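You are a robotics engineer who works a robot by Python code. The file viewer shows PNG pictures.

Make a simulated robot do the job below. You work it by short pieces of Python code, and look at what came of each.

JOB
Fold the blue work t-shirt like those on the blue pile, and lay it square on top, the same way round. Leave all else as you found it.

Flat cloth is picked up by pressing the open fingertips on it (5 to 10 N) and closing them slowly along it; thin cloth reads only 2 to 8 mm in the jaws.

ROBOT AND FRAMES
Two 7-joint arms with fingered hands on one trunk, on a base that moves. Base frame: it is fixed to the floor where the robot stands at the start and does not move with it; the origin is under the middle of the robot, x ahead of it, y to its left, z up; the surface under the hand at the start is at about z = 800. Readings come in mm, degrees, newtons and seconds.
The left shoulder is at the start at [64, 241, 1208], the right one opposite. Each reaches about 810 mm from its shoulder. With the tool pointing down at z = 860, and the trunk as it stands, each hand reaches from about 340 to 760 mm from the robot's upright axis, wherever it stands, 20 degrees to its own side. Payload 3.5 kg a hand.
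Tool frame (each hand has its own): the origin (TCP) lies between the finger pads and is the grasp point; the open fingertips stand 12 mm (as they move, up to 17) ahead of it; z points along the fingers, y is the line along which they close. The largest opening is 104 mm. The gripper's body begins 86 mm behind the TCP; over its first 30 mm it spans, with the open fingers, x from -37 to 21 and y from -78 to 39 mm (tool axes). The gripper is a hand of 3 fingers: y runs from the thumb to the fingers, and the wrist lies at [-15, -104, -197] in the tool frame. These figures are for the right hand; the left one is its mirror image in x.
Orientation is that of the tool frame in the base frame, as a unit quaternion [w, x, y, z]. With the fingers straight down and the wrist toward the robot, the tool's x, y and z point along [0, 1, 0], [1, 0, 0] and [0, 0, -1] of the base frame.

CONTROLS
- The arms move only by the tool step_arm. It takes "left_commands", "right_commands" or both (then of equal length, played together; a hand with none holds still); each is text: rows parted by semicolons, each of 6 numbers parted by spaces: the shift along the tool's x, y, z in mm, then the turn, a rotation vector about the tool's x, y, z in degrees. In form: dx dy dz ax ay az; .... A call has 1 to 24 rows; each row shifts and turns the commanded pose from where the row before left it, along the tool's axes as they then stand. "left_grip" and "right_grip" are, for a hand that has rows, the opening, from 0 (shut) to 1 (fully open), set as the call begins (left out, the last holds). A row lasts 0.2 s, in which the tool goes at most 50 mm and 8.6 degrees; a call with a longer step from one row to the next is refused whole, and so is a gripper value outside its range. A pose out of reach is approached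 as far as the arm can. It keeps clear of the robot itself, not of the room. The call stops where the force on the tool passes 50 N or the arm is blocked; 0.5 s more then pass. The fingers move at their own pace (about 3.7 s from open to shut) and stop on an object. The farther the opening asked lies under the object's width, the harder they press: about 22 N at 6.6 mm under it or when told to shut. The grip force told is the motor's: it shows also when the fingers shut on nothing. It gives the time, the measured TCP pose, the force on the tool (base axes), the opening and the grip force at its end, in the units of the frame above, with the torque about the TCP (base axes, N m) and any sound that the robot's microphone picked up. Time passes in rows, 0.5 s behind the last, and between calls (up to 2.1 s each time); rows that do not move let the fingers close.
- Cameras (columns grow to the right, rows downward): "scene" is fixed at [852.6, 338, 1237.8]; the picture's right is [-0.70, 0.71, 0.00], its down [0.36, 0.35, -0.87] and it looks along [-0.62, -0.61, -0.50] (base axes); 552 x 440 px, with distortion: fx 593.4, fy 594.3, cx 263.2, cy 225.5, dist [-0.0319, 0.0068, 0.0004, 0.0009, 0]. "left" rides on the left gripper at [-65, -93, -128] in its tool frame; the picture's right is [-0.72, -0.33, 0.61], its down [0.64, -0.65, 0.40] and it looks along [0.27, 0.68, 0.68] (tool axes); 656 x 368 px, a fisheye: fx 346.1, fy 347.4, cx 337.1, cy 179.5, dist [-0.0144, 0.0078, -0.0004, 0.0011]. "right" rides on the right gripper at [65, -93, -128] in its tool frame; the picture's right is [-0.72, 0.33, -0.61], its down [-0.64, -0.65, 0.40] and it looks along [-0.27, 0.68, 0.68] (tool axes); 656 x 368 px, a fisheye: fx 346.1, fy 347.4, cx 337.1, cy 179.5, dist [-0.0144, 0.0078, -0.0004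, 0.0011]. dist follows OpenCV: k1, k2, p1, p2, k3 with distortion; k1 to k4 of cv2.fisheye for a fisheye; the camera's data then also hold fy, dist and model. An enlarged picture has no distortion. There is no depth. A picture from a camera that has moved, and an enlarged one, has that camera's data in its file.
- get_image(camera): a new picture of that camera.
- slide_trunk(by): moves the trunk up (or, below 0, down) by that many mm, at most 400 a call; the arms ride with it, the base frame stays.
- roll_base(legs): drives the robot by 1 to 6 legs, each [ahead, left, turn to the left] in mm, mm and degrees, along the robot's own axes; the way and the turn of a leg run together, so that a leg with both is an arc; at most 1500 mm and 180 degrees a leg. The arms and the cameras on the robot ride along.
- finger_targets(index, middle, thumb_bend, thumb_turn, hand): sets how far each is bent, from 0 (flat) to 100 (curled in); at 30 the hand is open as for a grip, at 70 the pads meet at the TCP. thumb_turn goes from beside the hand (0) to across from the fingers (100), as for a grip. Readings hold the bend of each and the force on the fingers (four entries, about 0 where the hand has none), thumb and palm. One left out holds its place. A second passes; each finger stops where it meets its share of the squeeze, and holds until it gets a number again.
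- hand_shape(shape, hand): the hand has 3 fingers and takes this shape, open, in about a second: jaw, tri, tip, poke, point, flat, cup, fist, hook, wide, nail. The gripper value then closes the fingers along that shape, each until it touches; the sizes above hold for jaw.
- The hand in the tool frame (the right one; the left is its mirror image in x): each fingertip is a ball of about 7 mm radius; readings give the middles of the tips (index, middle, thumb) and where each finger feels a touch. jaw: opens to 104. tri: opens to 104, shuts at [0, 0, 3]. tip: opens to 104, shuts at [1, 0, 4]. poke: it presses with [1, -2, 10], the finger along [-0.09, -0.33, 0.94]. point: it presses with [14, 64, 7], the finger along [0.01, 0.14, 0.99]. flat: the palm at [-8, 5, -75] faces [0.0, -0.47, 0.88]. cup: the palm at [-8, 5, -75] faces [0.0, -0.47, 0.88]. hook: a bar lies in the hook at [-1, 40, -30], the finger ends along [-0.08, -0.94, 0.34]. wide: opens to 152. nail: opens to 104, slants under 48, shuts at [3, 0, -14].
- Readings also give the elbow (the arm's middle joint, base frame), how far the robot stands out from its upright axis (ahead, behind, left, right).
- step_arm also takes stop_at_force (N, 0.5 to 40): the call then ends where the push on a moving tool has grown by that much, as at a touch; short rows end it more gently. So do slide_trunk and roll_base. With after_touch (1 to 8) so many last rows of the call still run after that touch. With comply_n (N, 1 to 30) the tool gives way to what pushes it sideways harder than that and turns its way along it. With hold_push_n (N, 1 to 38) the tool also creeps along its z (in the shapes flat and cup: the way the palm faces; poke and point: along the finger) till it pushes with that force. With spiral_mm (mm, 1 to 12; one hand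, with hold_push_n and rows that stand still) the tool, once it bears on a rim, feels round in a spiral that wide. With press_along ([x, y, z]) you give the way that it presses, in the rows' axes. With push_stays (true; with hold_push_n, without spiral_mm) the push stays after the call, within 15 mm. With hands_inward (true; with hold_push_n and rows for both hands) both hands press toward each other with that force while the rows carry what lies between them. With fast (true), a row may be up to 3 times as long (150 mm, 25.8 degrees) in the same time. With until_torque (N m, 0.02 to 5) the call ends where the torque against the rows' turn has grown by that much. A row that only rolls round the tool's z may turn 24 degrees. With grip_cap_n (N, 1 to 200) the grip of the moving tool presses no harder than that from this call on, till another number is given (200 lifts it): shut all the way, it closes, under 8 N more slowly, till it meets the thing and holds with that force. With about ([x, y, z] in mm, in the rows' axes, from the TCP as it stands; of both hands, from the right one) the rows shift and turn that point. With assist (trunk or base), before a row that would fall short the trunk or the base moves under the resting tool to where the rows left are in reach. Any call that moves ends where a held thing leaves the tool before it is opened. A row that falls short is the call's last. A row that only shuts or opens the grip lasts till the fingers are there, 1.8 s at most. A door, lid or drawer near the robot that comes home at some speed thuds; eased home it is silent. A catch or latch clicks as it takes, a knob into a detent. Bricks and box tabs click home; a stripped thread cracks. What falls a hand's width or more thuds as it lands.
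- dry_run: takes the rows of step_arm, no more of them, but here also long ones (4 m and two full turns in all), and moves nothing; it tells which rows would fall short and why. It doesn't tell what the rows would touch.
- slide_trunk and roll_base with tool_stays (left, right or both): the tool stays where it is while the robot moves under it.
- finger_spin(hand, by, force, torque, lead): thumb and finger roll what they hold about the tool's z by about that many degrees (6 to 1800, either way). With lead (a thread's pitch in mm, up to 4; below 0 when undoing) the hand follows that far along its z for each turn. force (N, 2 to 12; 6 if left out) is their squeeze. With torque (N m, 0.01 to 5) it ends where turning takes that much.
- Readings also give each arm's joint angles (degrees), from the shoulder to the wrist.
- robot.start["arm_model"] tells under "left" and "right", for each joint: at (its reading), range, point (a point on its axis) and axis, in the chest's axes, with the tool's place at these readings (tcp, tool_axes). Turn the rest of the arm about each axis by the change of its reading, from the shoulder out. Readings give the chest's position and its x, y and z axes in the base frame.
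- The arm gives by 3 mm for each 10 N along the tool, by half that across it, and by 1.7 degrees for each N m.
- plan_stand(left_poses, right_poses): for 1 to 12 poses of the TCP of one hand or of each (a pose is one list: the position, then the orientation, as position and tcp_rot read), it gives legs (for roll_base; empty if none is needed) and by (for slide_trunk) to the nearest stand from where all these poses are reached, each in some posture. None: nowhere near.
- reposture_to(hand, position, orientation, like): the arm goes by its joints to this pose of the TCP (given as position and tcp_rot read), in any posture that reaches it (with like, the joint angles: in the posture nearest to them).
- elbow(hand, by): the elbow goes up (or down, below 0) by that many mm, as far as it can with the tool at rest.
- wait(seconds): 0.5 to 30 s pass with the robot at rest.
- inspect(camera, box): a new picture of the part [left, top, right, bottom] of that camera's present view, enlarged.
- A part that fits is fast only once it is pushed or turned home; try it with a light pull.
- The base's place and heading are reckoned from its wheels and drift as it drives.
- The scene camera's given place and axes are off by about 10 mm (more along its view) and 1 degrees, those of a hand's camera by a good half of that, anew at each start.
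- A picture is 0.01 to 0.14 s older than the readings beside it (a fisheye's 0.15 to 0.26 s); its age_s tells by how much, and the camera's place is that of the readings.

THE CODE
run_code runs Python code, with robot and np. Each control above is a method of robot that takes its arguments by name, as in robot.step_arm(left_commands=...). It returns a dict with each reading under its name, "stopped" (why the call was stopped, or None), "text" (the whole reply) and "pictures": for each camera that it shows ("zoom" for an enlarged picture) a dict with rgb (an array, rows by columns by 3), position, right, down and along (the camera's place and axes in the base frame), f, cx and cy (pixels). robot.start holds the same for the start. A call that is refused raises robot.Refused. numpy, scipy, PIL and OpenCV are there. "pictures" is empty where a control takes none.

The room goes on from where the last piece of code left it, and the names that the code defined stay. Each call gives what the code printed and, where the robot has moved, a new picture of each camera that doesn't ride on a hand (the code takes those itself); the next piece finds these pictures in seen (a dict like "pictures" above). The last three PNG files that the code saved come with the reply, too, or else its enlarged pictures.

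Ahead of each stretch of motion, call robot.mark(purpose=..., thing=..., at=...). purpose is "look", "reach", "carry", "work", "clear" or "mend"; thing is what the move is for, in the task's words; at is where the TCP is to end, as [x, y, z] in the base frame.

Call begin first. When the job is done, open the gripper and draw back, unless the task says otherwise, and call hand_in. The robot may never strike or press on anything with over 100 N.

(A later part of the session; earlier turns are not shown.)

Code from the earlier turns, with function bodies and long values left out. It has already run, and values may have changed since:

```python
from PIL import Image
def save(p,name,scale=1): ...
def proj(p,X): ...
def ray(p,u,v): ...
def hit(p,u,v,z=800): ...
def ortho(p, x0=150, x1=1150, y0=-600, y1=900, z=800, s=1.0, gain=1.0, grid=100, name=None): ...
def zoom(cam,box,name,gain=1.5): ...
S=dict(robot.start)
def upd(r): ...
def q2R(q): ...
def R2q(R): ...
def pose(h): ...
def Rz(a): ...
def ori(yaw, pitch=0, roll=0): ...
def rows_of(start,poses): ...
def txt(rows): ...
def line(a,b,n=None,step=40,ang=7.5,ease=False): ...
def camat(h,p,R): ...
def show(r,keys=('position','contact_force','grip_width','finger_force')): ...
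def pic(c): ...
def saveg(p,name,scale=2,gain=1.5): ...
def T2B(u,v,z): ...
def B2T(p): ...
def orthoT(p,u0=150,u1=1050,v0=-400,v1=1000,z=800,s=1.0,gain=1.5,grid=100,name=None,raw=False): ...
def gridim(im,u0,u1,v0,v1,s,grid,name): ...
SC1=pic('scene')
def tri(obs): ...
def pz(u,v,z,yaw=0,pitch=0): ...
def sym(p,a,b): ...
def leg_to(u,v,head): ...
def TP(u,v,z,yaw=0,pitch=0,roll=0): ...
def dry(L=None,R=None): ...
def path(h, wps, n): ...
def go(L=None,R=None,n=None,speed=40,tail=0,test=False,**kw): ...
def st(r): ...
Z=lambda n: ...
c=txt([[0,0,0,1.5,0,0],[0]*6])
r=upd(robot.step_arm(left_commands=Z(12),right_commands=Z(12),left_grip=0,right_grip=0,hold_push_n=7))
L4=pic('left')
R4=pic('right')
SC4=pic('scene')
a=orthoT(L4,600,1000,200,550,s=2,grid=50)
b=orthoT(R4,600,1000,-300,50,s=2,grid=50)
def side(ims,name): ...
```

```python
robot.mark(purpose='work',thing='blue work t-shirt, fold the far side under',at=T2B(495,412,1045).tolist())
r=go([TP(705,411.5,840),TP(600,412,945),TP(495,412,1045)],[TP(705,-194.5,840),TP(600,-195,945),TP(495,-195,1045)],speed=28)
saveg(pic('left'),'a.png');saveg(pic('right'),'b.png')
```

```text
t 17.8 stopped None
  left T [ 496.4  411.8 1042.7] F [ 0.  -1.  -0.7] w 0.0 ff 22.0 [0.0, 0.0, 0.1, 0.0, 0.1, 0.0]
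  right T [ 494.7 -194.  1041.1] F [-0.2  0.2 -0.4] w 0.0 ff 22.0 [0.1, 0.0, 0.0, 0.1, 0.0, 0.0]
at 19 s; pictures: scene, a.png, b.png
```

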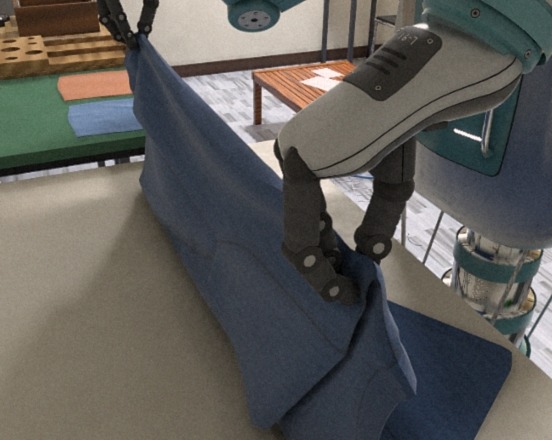

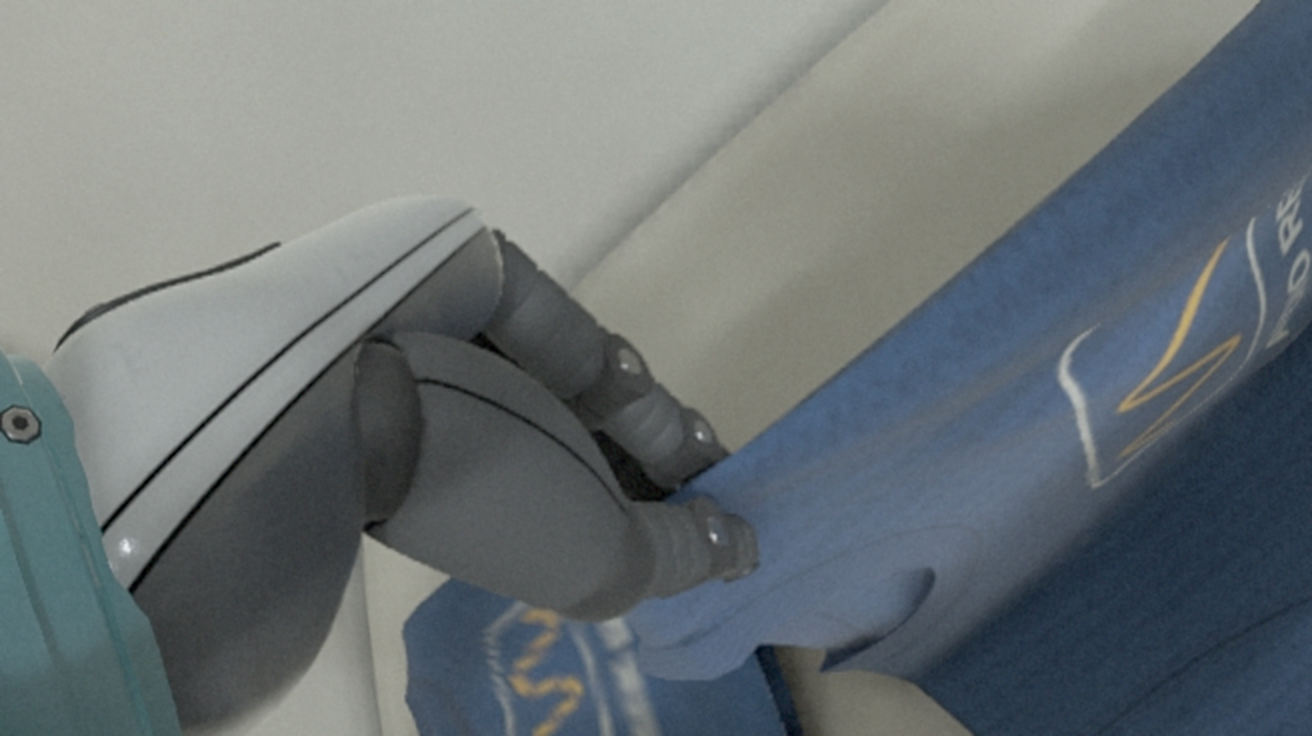

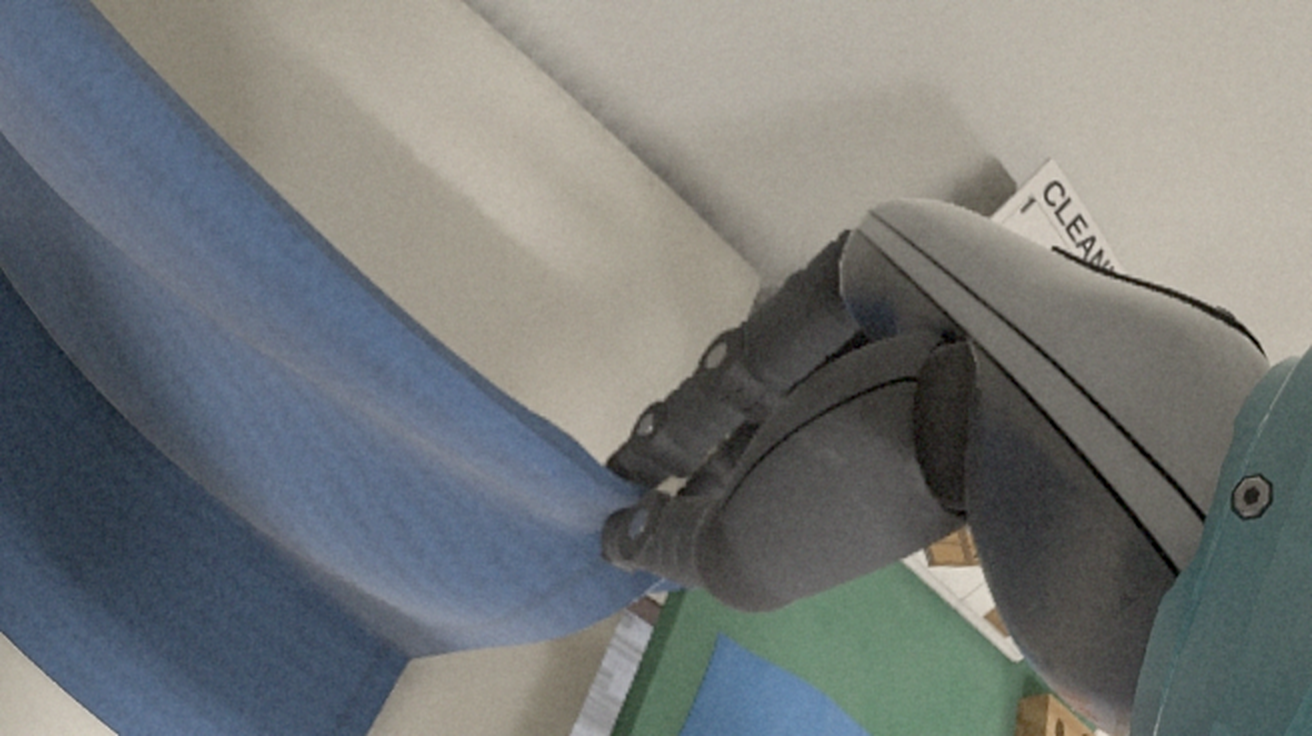

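```python
zs=zoom('scene',[100,150,460,440],'a.png',1.3)
SC5=pic('scene')
for z in [800,820,840]: print(z,B2T(hit(SC5,259,427,z)).round(0))
```

```text
800 [503. 301. 800.]
820 [509. 317. 820.]
840 [515. 334. 840.]
at 19 s; pictures: a.png
```

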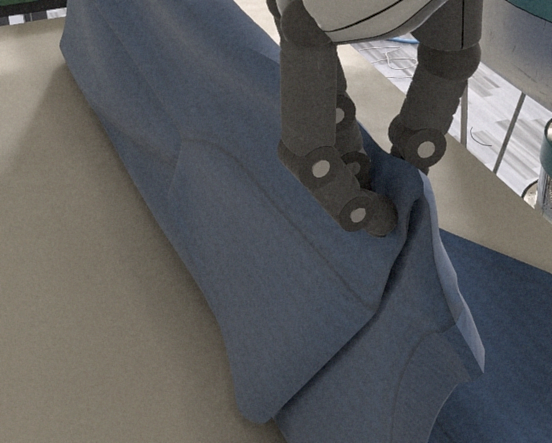

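```python
WL=[TP(520,413,1052),TP(560,413,1005),TP(640,413,910),TP(705,413,838),TP(727,413,822)]
WR=[TP(520,-196,1052),TP(560,-196,1005),TP(640,-196,910),TP(705,-196,838),TP(727,-196,822)]
go(WL,WR,speed=24,test=True)
robot.mark(purpose='work',thing='blue work t-shirt, fold the far side under',at=T2B(727,413,822).tolist())
r=go(WL,WR,speed=24)
saveg(pic('left'),'a.png');saveg(pic('right'),'b.png')
```

```text
16 every row is in reach
left fingertips at the last pose, as now bent (base frame): [[833.0, 68.0, 818.0], [839.0, 85.0, 818.0], [821.0, 81.0, 818.0]]
right fingertips at the last pose, as now bent (base frame): [[584.0, -474.0, 817.0], [576.0, -492.0, 818.0], [569.0, -475.0, 818.0]]
t 22.8 stopped None
  left T [726.8 413.6 822.3] F [-0.  -1.7  0.7] w 0.0 ff 21.9 [0.0, 0.0, 0.0, 0.0, 0.0, 0.1]
  right T [ 726.1 -196.7  821.5] F [-0.7  0.9  0.2] w 0.0 ff 22.2 [0.0, 0.1, 0.0, 0.0, 0.1, 0.1]
at 23 s; pictures: scene, a.png, b.png
```

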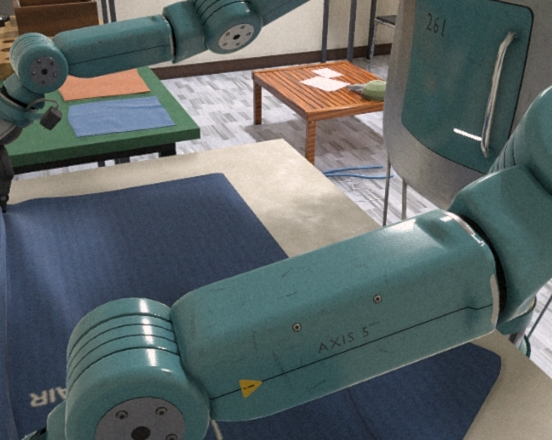

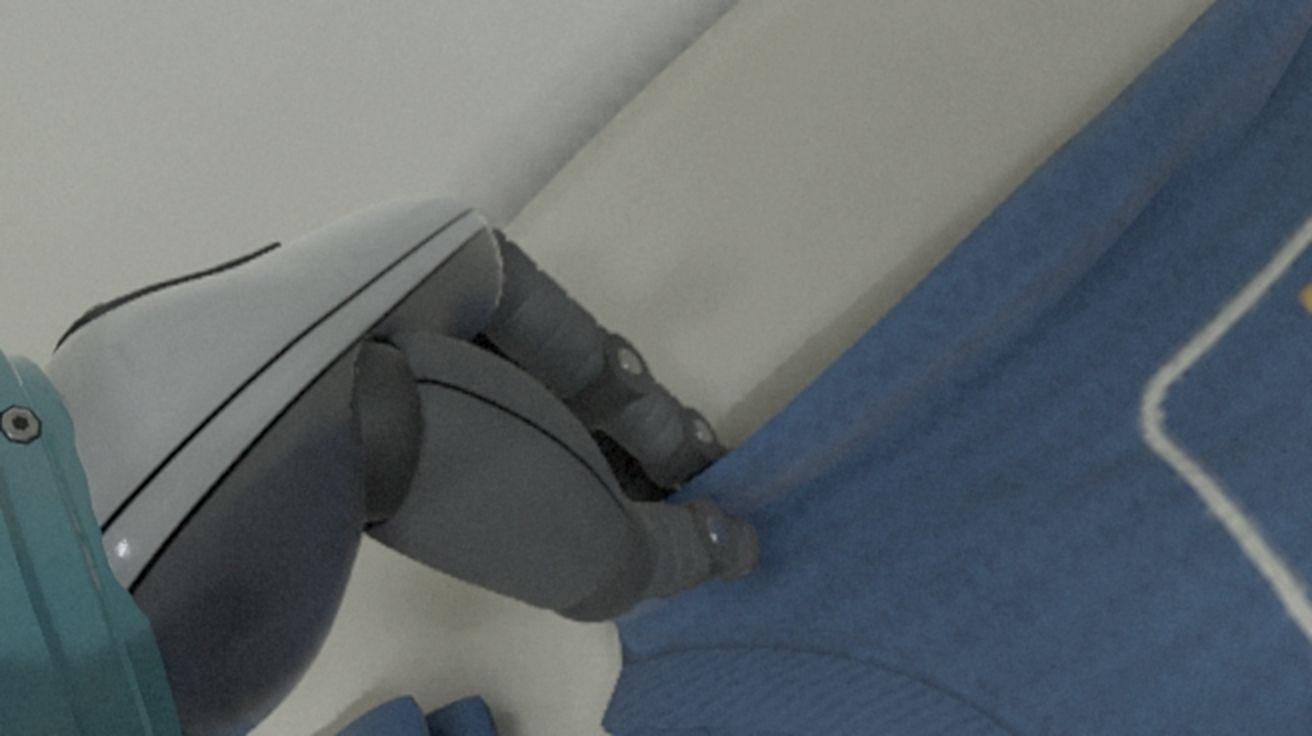

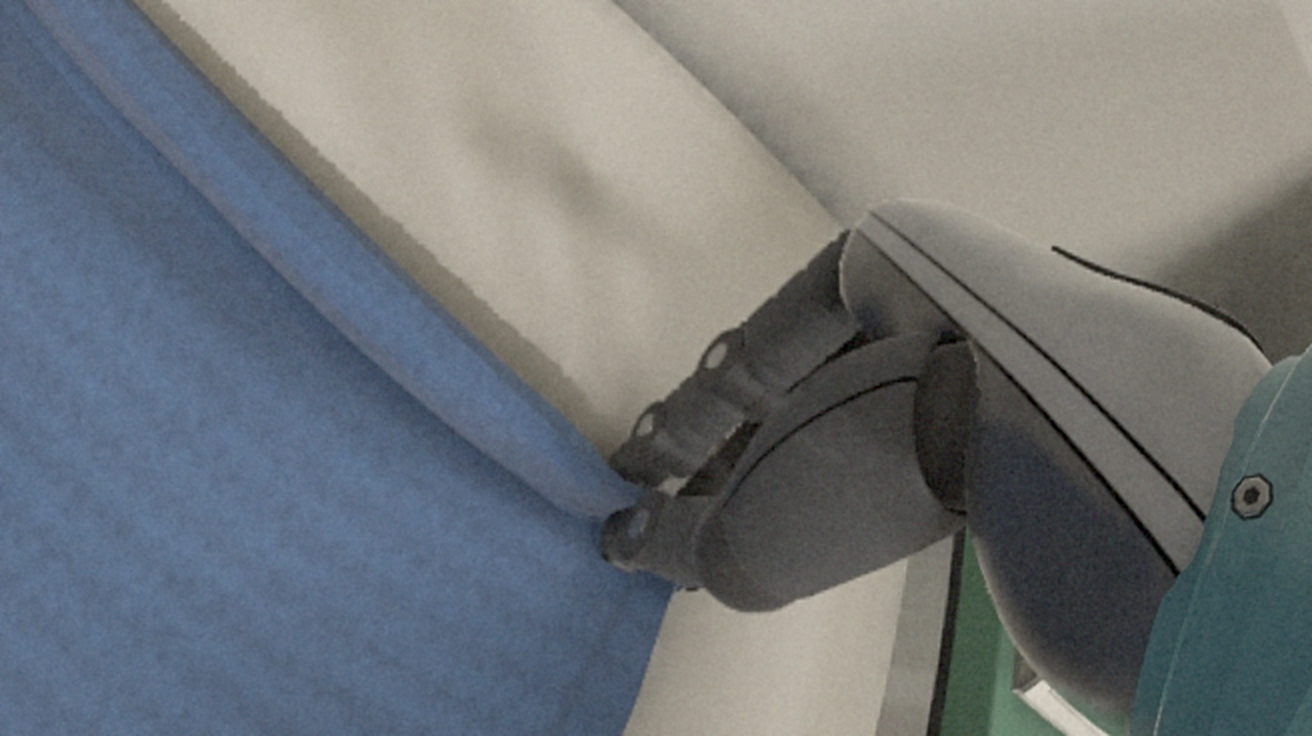

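```python
robot.mark(purpose='clear',thing='blue work t-shirt',at=T2B(727,413,826).tolist())
c=txt([[0]*6]*4+[[0,0,-1,0,0,0]]*4)
r=upd(robot.step_arm(left_commands=c,right_commands=c,left_grip=0.6,right_grip=0.6)); st(r)
saveg(pic('left'),'a.png');saveg(pic('right'),'b.png')
```

```text
t 26.0 stopped None
  left T [727.5 413.1 826.5] F [-0.  -0.2 -0.3] w 62.8 ff 0.0 [0.1, 0.1, 0.0, 0.0, 0.1, 0.0]
  right T [ 726.7 -196.9  825.3] F [-0.2  0.2 -0.5] w 61.6 ff 0.1 [0.0, 0.0, 0.1, 0.1, 0.1, 0.0]
at 26 s; pictures: scene, a.png, b.png
```

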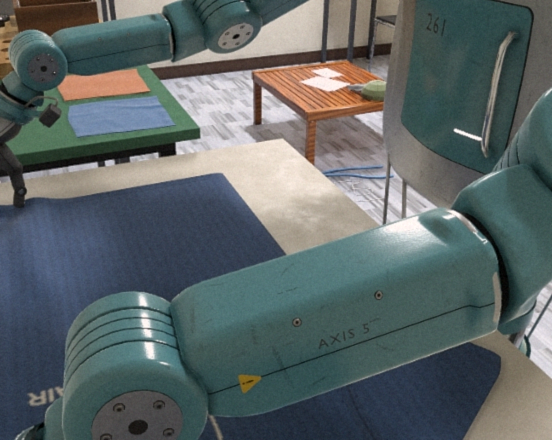

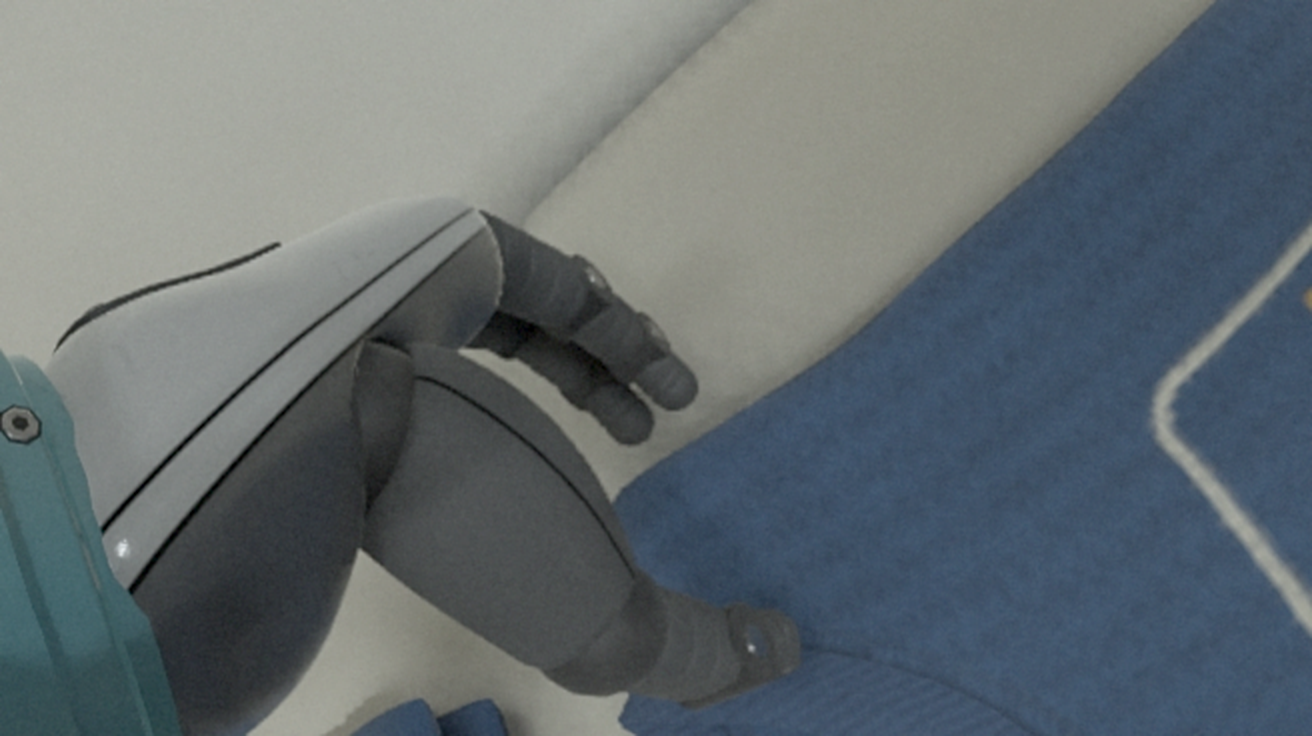

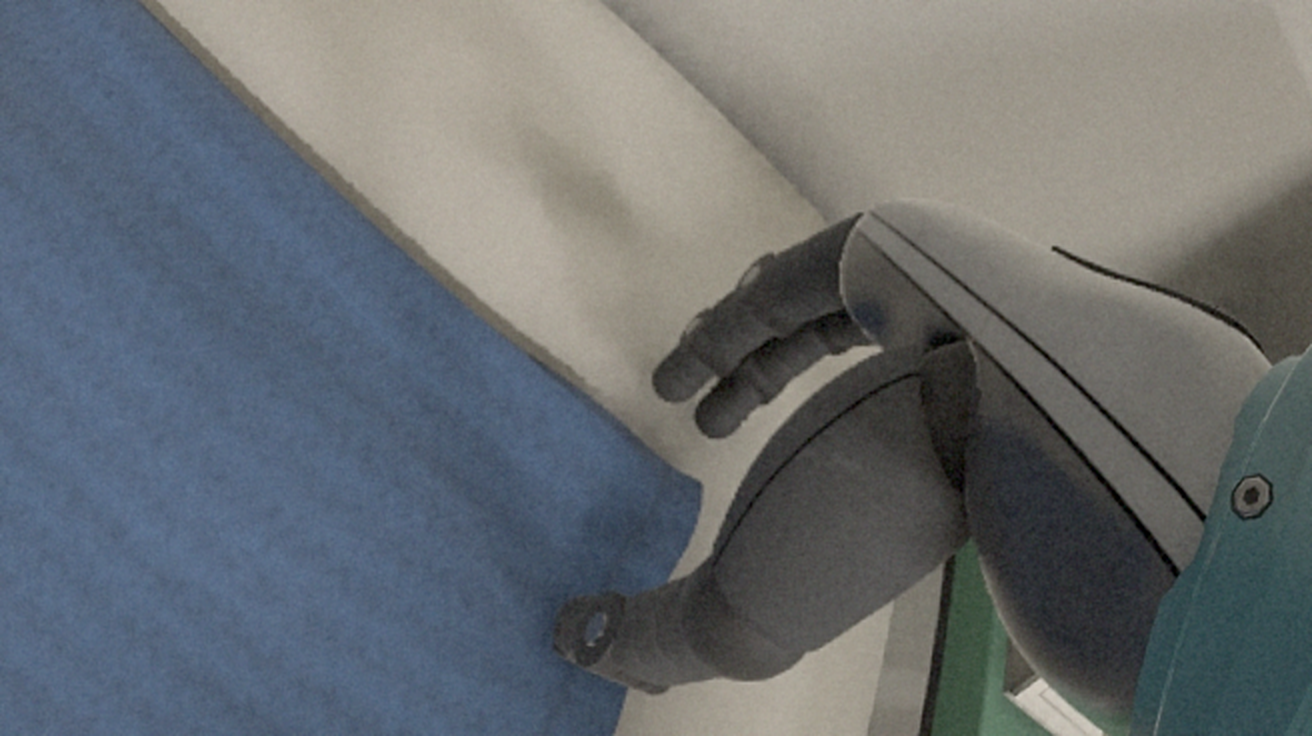

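```python
robot.mark(purpose='reach',thing='blue work t-shirt, near side',at=T2B(473,412,812).tolist())
r=go([TP(715,413,865),TP(600,412,920),TP(473,412,900,0,0)],[TP(715,-196,865),TP(600,-195,920),TP(473,-193,900,0,0)],speed=38)
L6=pic('left');R6=pic('right');SC6=pic('scene')
side([orthoT(L6,300,850,150,600,z=805,s=1.6,grid=50),orthoT(R6,300,850,-300,150,z=805,s=1.6,grid=50)],'a.png')
orthoT(SC6,150,800,-300,450,s=1.4,grid=50,name='b.png');
```

```text
t 28.3 stopped None
  left T [472.8 412.2 899.8] F [-0.   0.1 -0.2] w 62.8 ff 0.0 [0.0, 0.0, 0.0, 0.1, 0.1, 0.1]
  right T [ 472.7 -192.   899.3] F [-0.  -0.1 -0.1] w 61.6 ff 0.1 [0.1, 0.0, 0.0, 0.0, 0.0, 0.0]
at 28 s; pictures: scene, a.png, b.png
```

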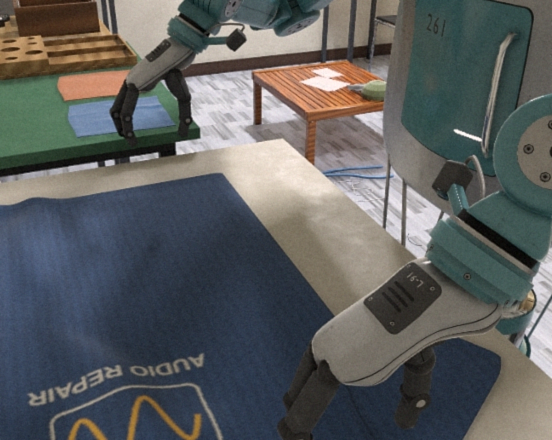

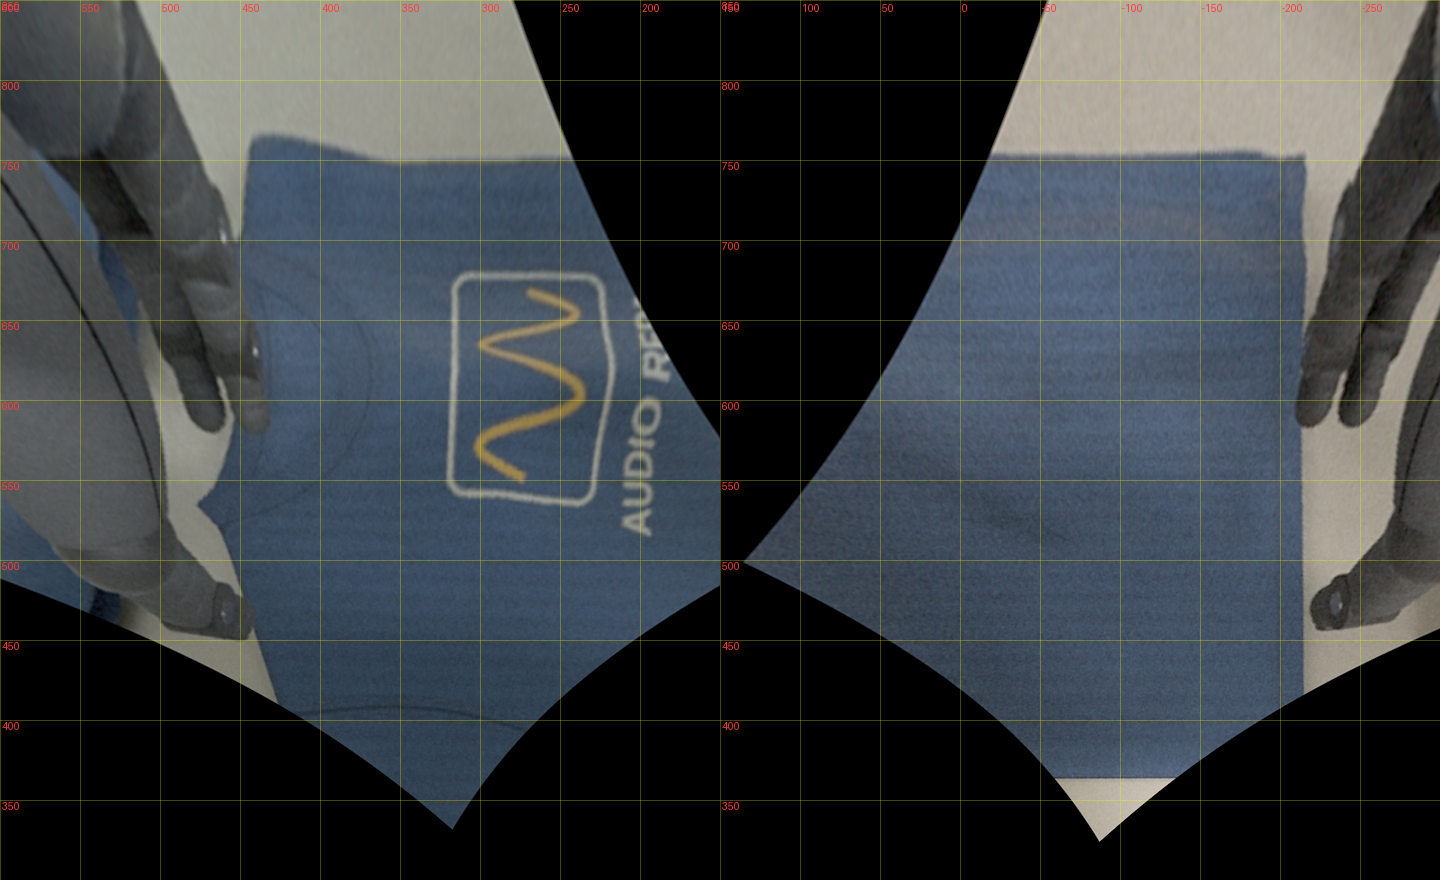

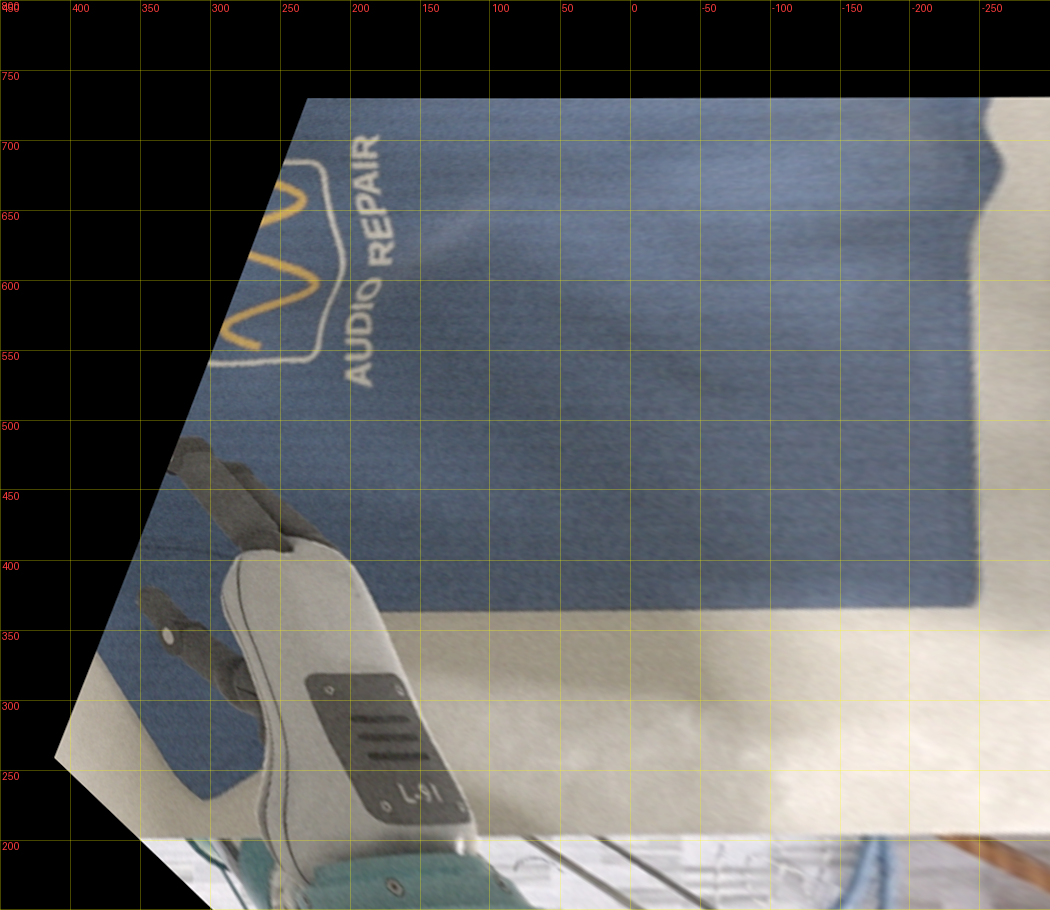

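```python
robot.mark(purpose='reach',thing='blue work t-shirt, near side',at=T2B(474,418,813).tolist())
go([TP(474,418,818,0,0.2)],[TP(474,-190,818,0,0.2)],n=4)
r=upd(robot.step_arm(left_commands=Z(5),right_commands=Z(5),hold_push_n=7,push_stays=True)); st(r)
for h in ['left','right']: print(h,B2T(S[h+'_ft_torque']).round(2))
saveg(pic('left'),'a.png');saveg(pic('right'),'b.png')
```

```text
t 29.6 stopped None
  left T [474.6 418.7 818.2] F [-0.1 -0.3  0.3] w 62.8 ff 0.2 [0.0, 0.0, 0.0, 0.1, 0.0, 0.1]
  right T [ 473.5 -190.6  817.9] F [0.3 0.3 0. ] w 61.6 ff 0.2 [0.0, 0.0, 0.1, 0.0, 0.0, 0.0]
t 31.1 stopped None
  left T [475.  418.7 812.8] F [-0.3  0.5  7.2] w 62.0 ff 0.1 [0.0, 0.0, 0.1, 0.0, 0.0, 0.0]
  right T [ 474.3 -190.9  813.1] F [-0.8  0.2  8.4] w 64.4 ff 0.1 [0.0, 0.1, 0.1, 0.0, 0.1, 0.0]
left [ 0.04 -0.    0.09]
right [-0.09  0.   -0.02]
at 31 s; pictures: scene, a.png, b.png
```

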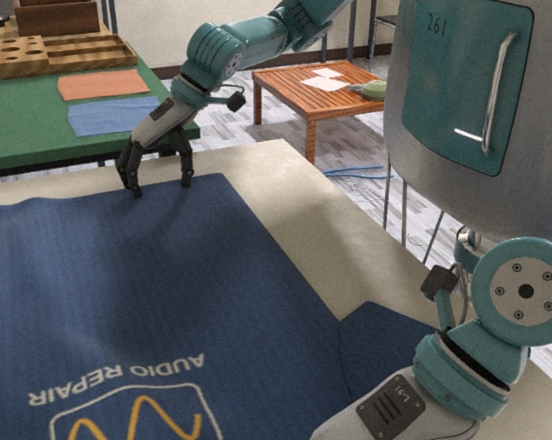

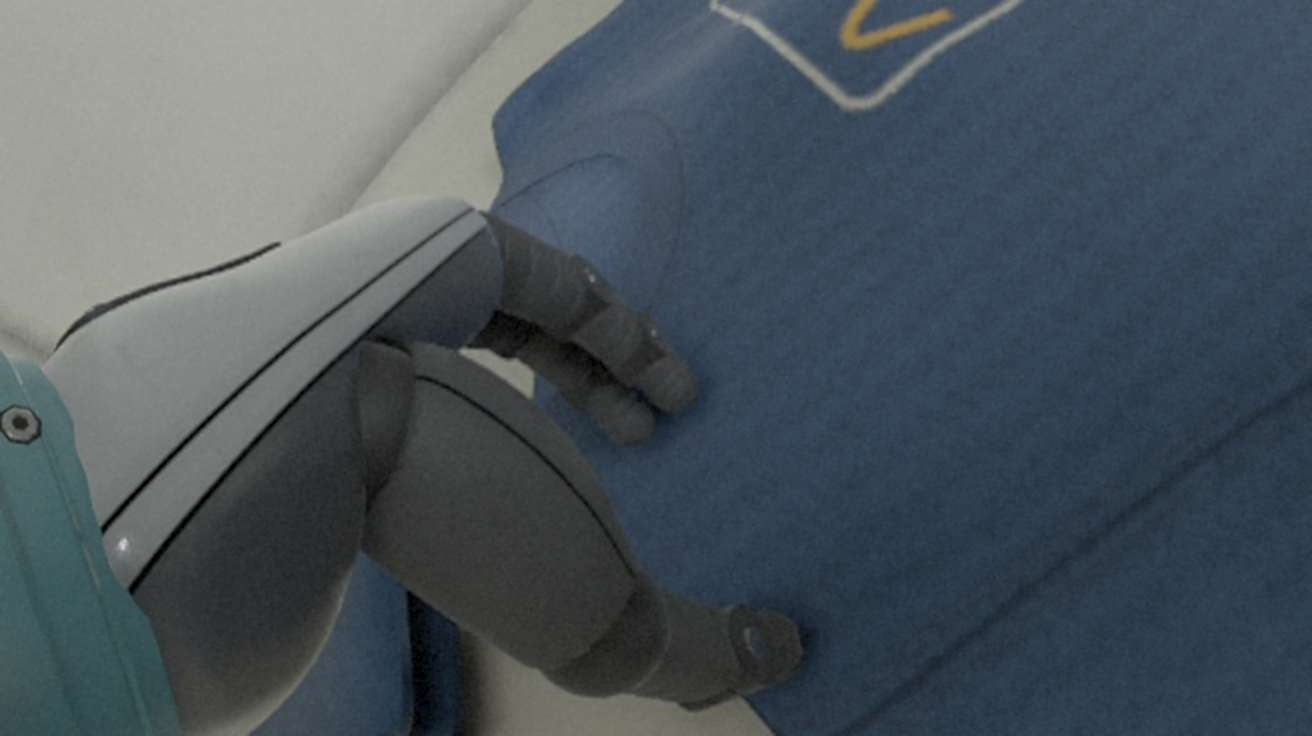

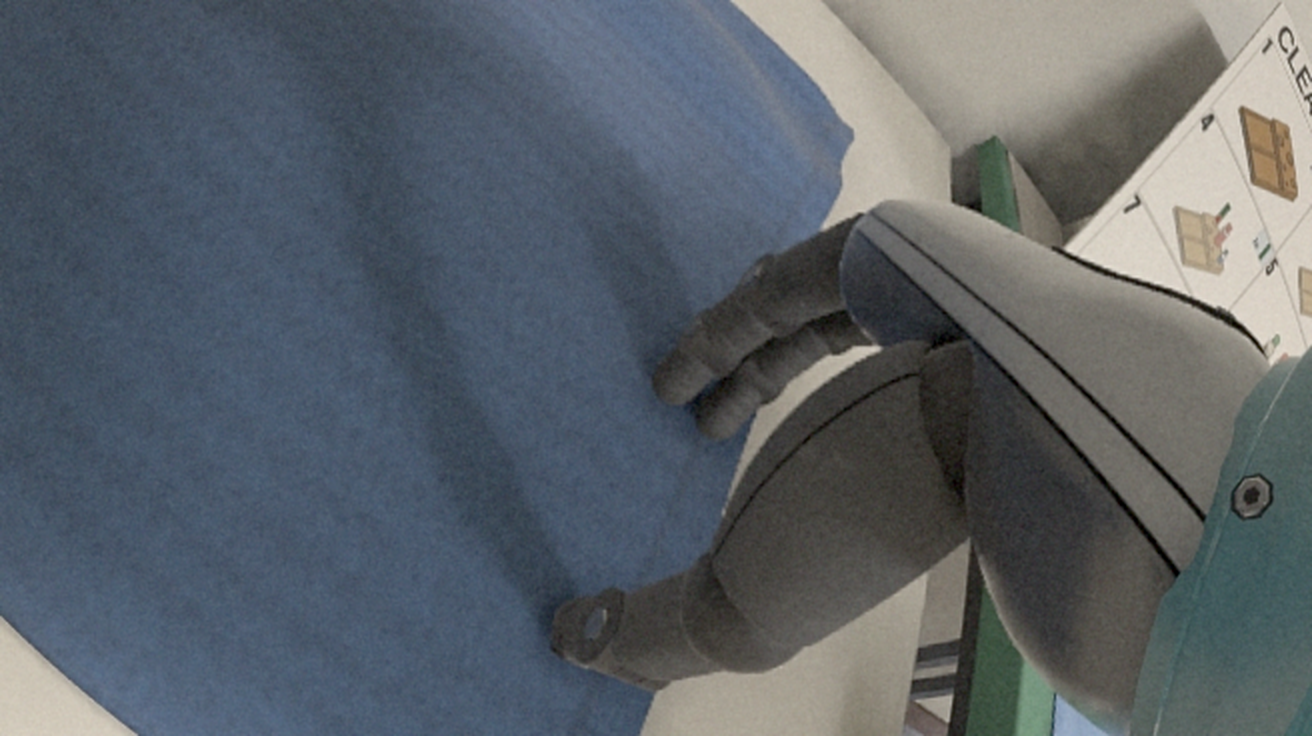

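```python
robot.mark(purpose='work',thing='blue work t-shirt, pinch the near fold line',at=T2B(504,418,813).tolist())
c=txt([[0,2.5,0,0,0,0]]*12+[[0]*6]*3)
r=upd(robot.step_arm(left_commands=c,right_commands=c,left_grip=0,right_grip=0,hold_push_n=7)); st(r)
print(S['left_fingertips'],S['right_fingertips'])
L7=pic('left');R7=pic('right');SC7=pic('scene')
saveg(L7,'a.png');saveg(R7,'b.png')
side([orthoT(L7,400,850,150,600,z=805,s=1.6,grid=50),orthoT(R7,400,850,-300,150,z=805,s=1.6,grid=50)],'c.png')
```

```text
t 34.6 stopped None
  left T [504.  417.1 813.7] F [-1.2 -1.2  6.7] w 0.0 ff 22.5 [0.1, 0.1, 0.0, 0.0, 0.0, 0.0]
  right T [ 503.5 -190.   813. ] F [-1.7  0.6  6. ] w 0.0 ff 22.3 [0.1, 0.1, 0.0, 0.0, 0.0, 0.0]
[[-6.1, 3.3, 4.2], [10.8, 3.3, 3.2], [0.0, -14.5, 3.6]] [[5.4, 1.9, 4.0], [-10.1, 0.4, 3.5], [-0.3, -13.9, 2.8]]
at 35 s; pictures: scene, a.png, b.png, c.png
```

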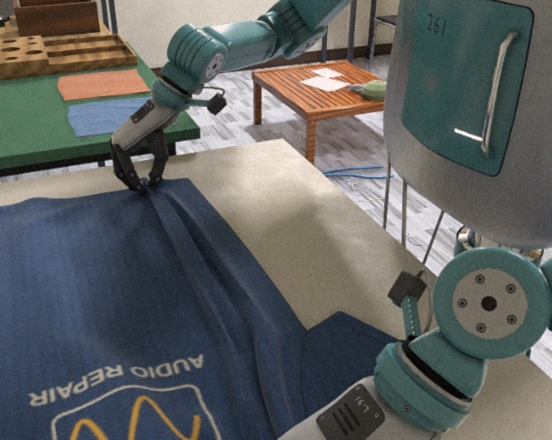

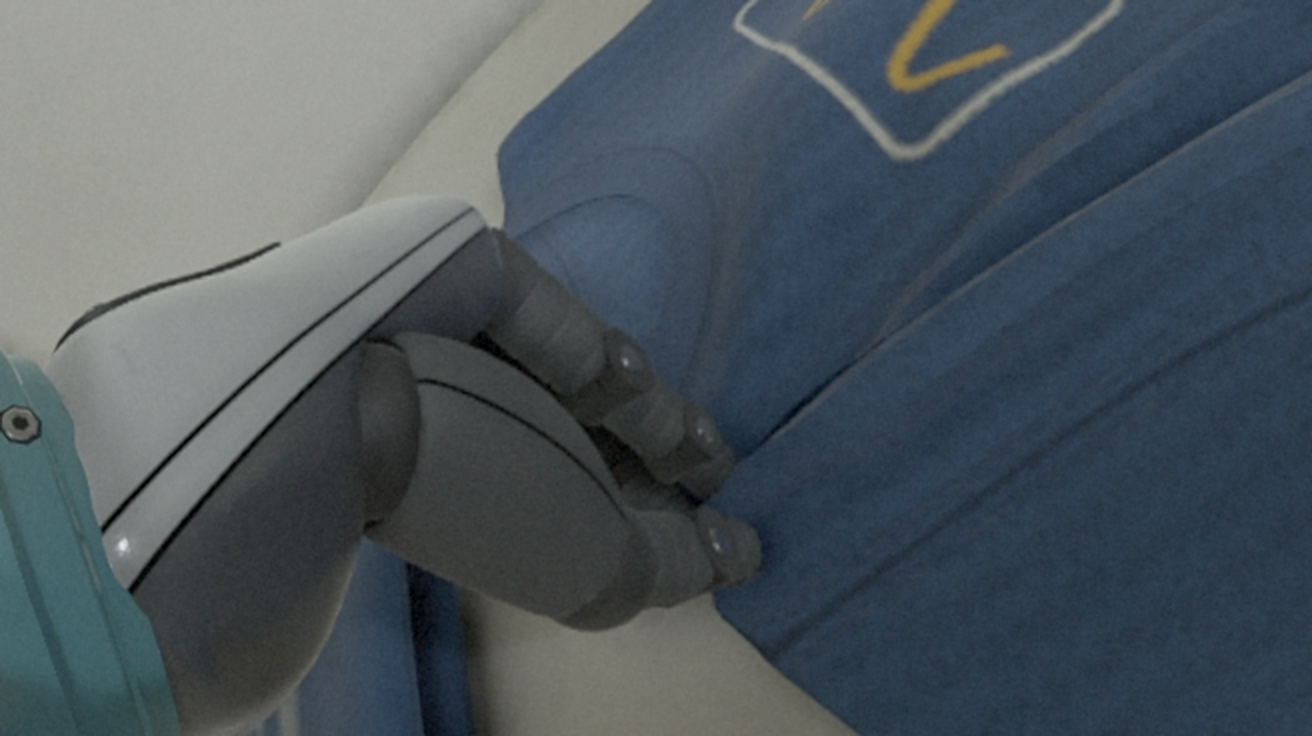

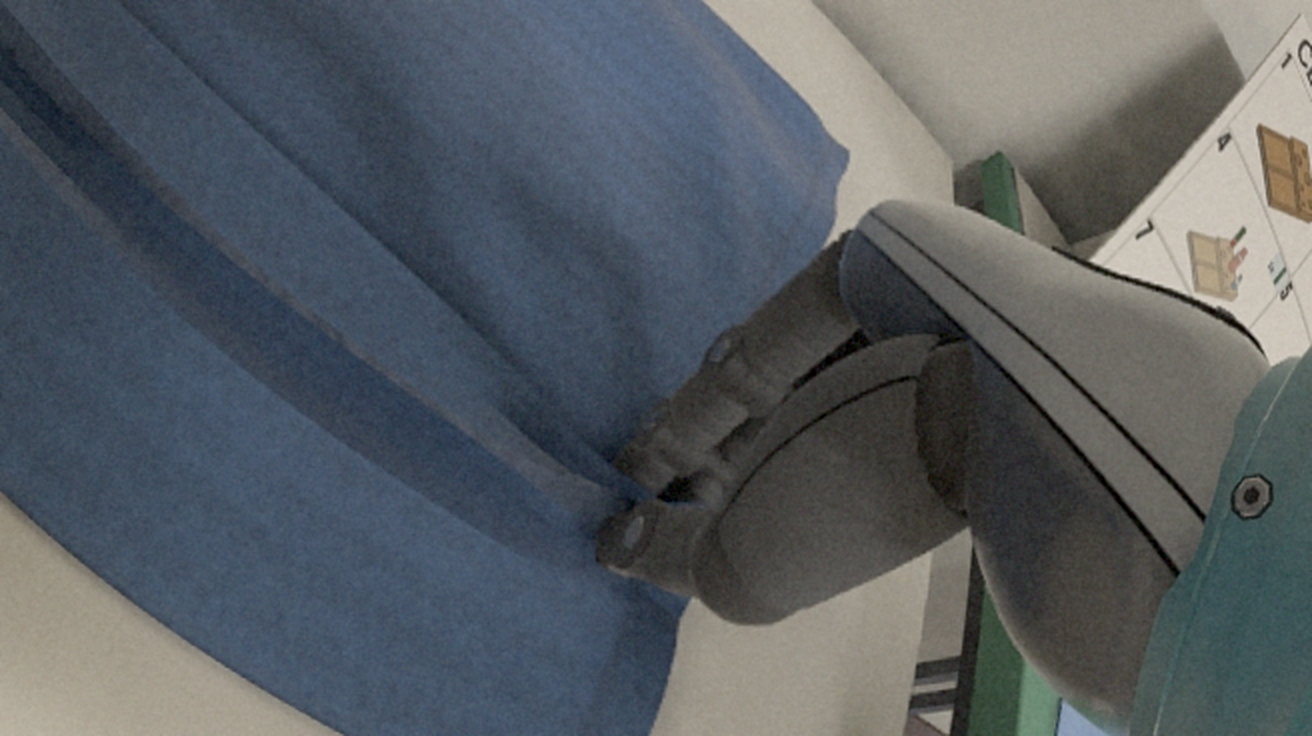

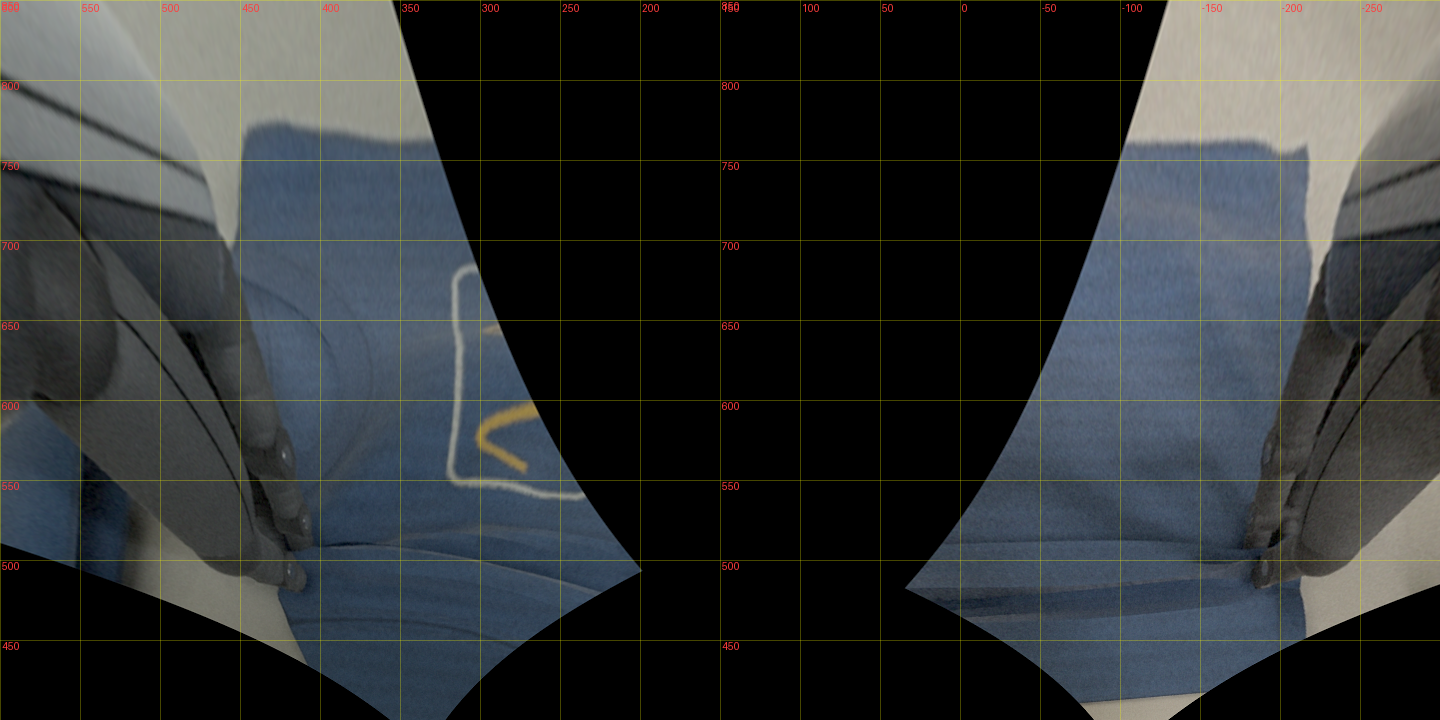

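```python
WL=[TP(512,417.5,840),TP(620,419,945),TP(732,419,1050)]
WR=[TP(512,-190,840),TP(620,-191,945),TP(732,-191,1050)]
go(WL,WR,speed=28,test=True)
robot.mark(purpose='work',thing='blue work t-shirt, fold the near side under',at=T2B(732,419,1050).tolist())
r=go(WL,WR,speed=28)
saveg(pic('left'),'a.png');saveg(pic('right'),'b.png');saveg(pic('scene'),'c.png',gain=1.3)
```

```text
13 every row is in reach
left fingertips at the last pose, as now bent (base frame): [[839.0, 72.0, 1044.0], [847.0, 89.0, 1044.0], [826.0, 85.0, 1044.0]]
right fingertips at the last pose, as now bent (base frame): [[591.0, -472.0, 1043.0], [583.0, -486.0, 1044.0], [574.0, -472.0, 1044.0]]
t 38.3 stopped None
  left T [ 731.3  418.1 1048.2] F [ 0.2 -1.1 -1.3] w 0.0 ff 21.9 [0.0, 0.0, 0.0, 0.1, 0.1, 0.0]
  right T [ 731.9 -192.  1047.2] F [-0.1  0.7 -0.7] w 0.0 ff 22.9 [0.0, 0.1, 0.0, 0.1, 0.1, 0.1]
at 40 s; pictures: scene, a.png, b.png, c.png
```

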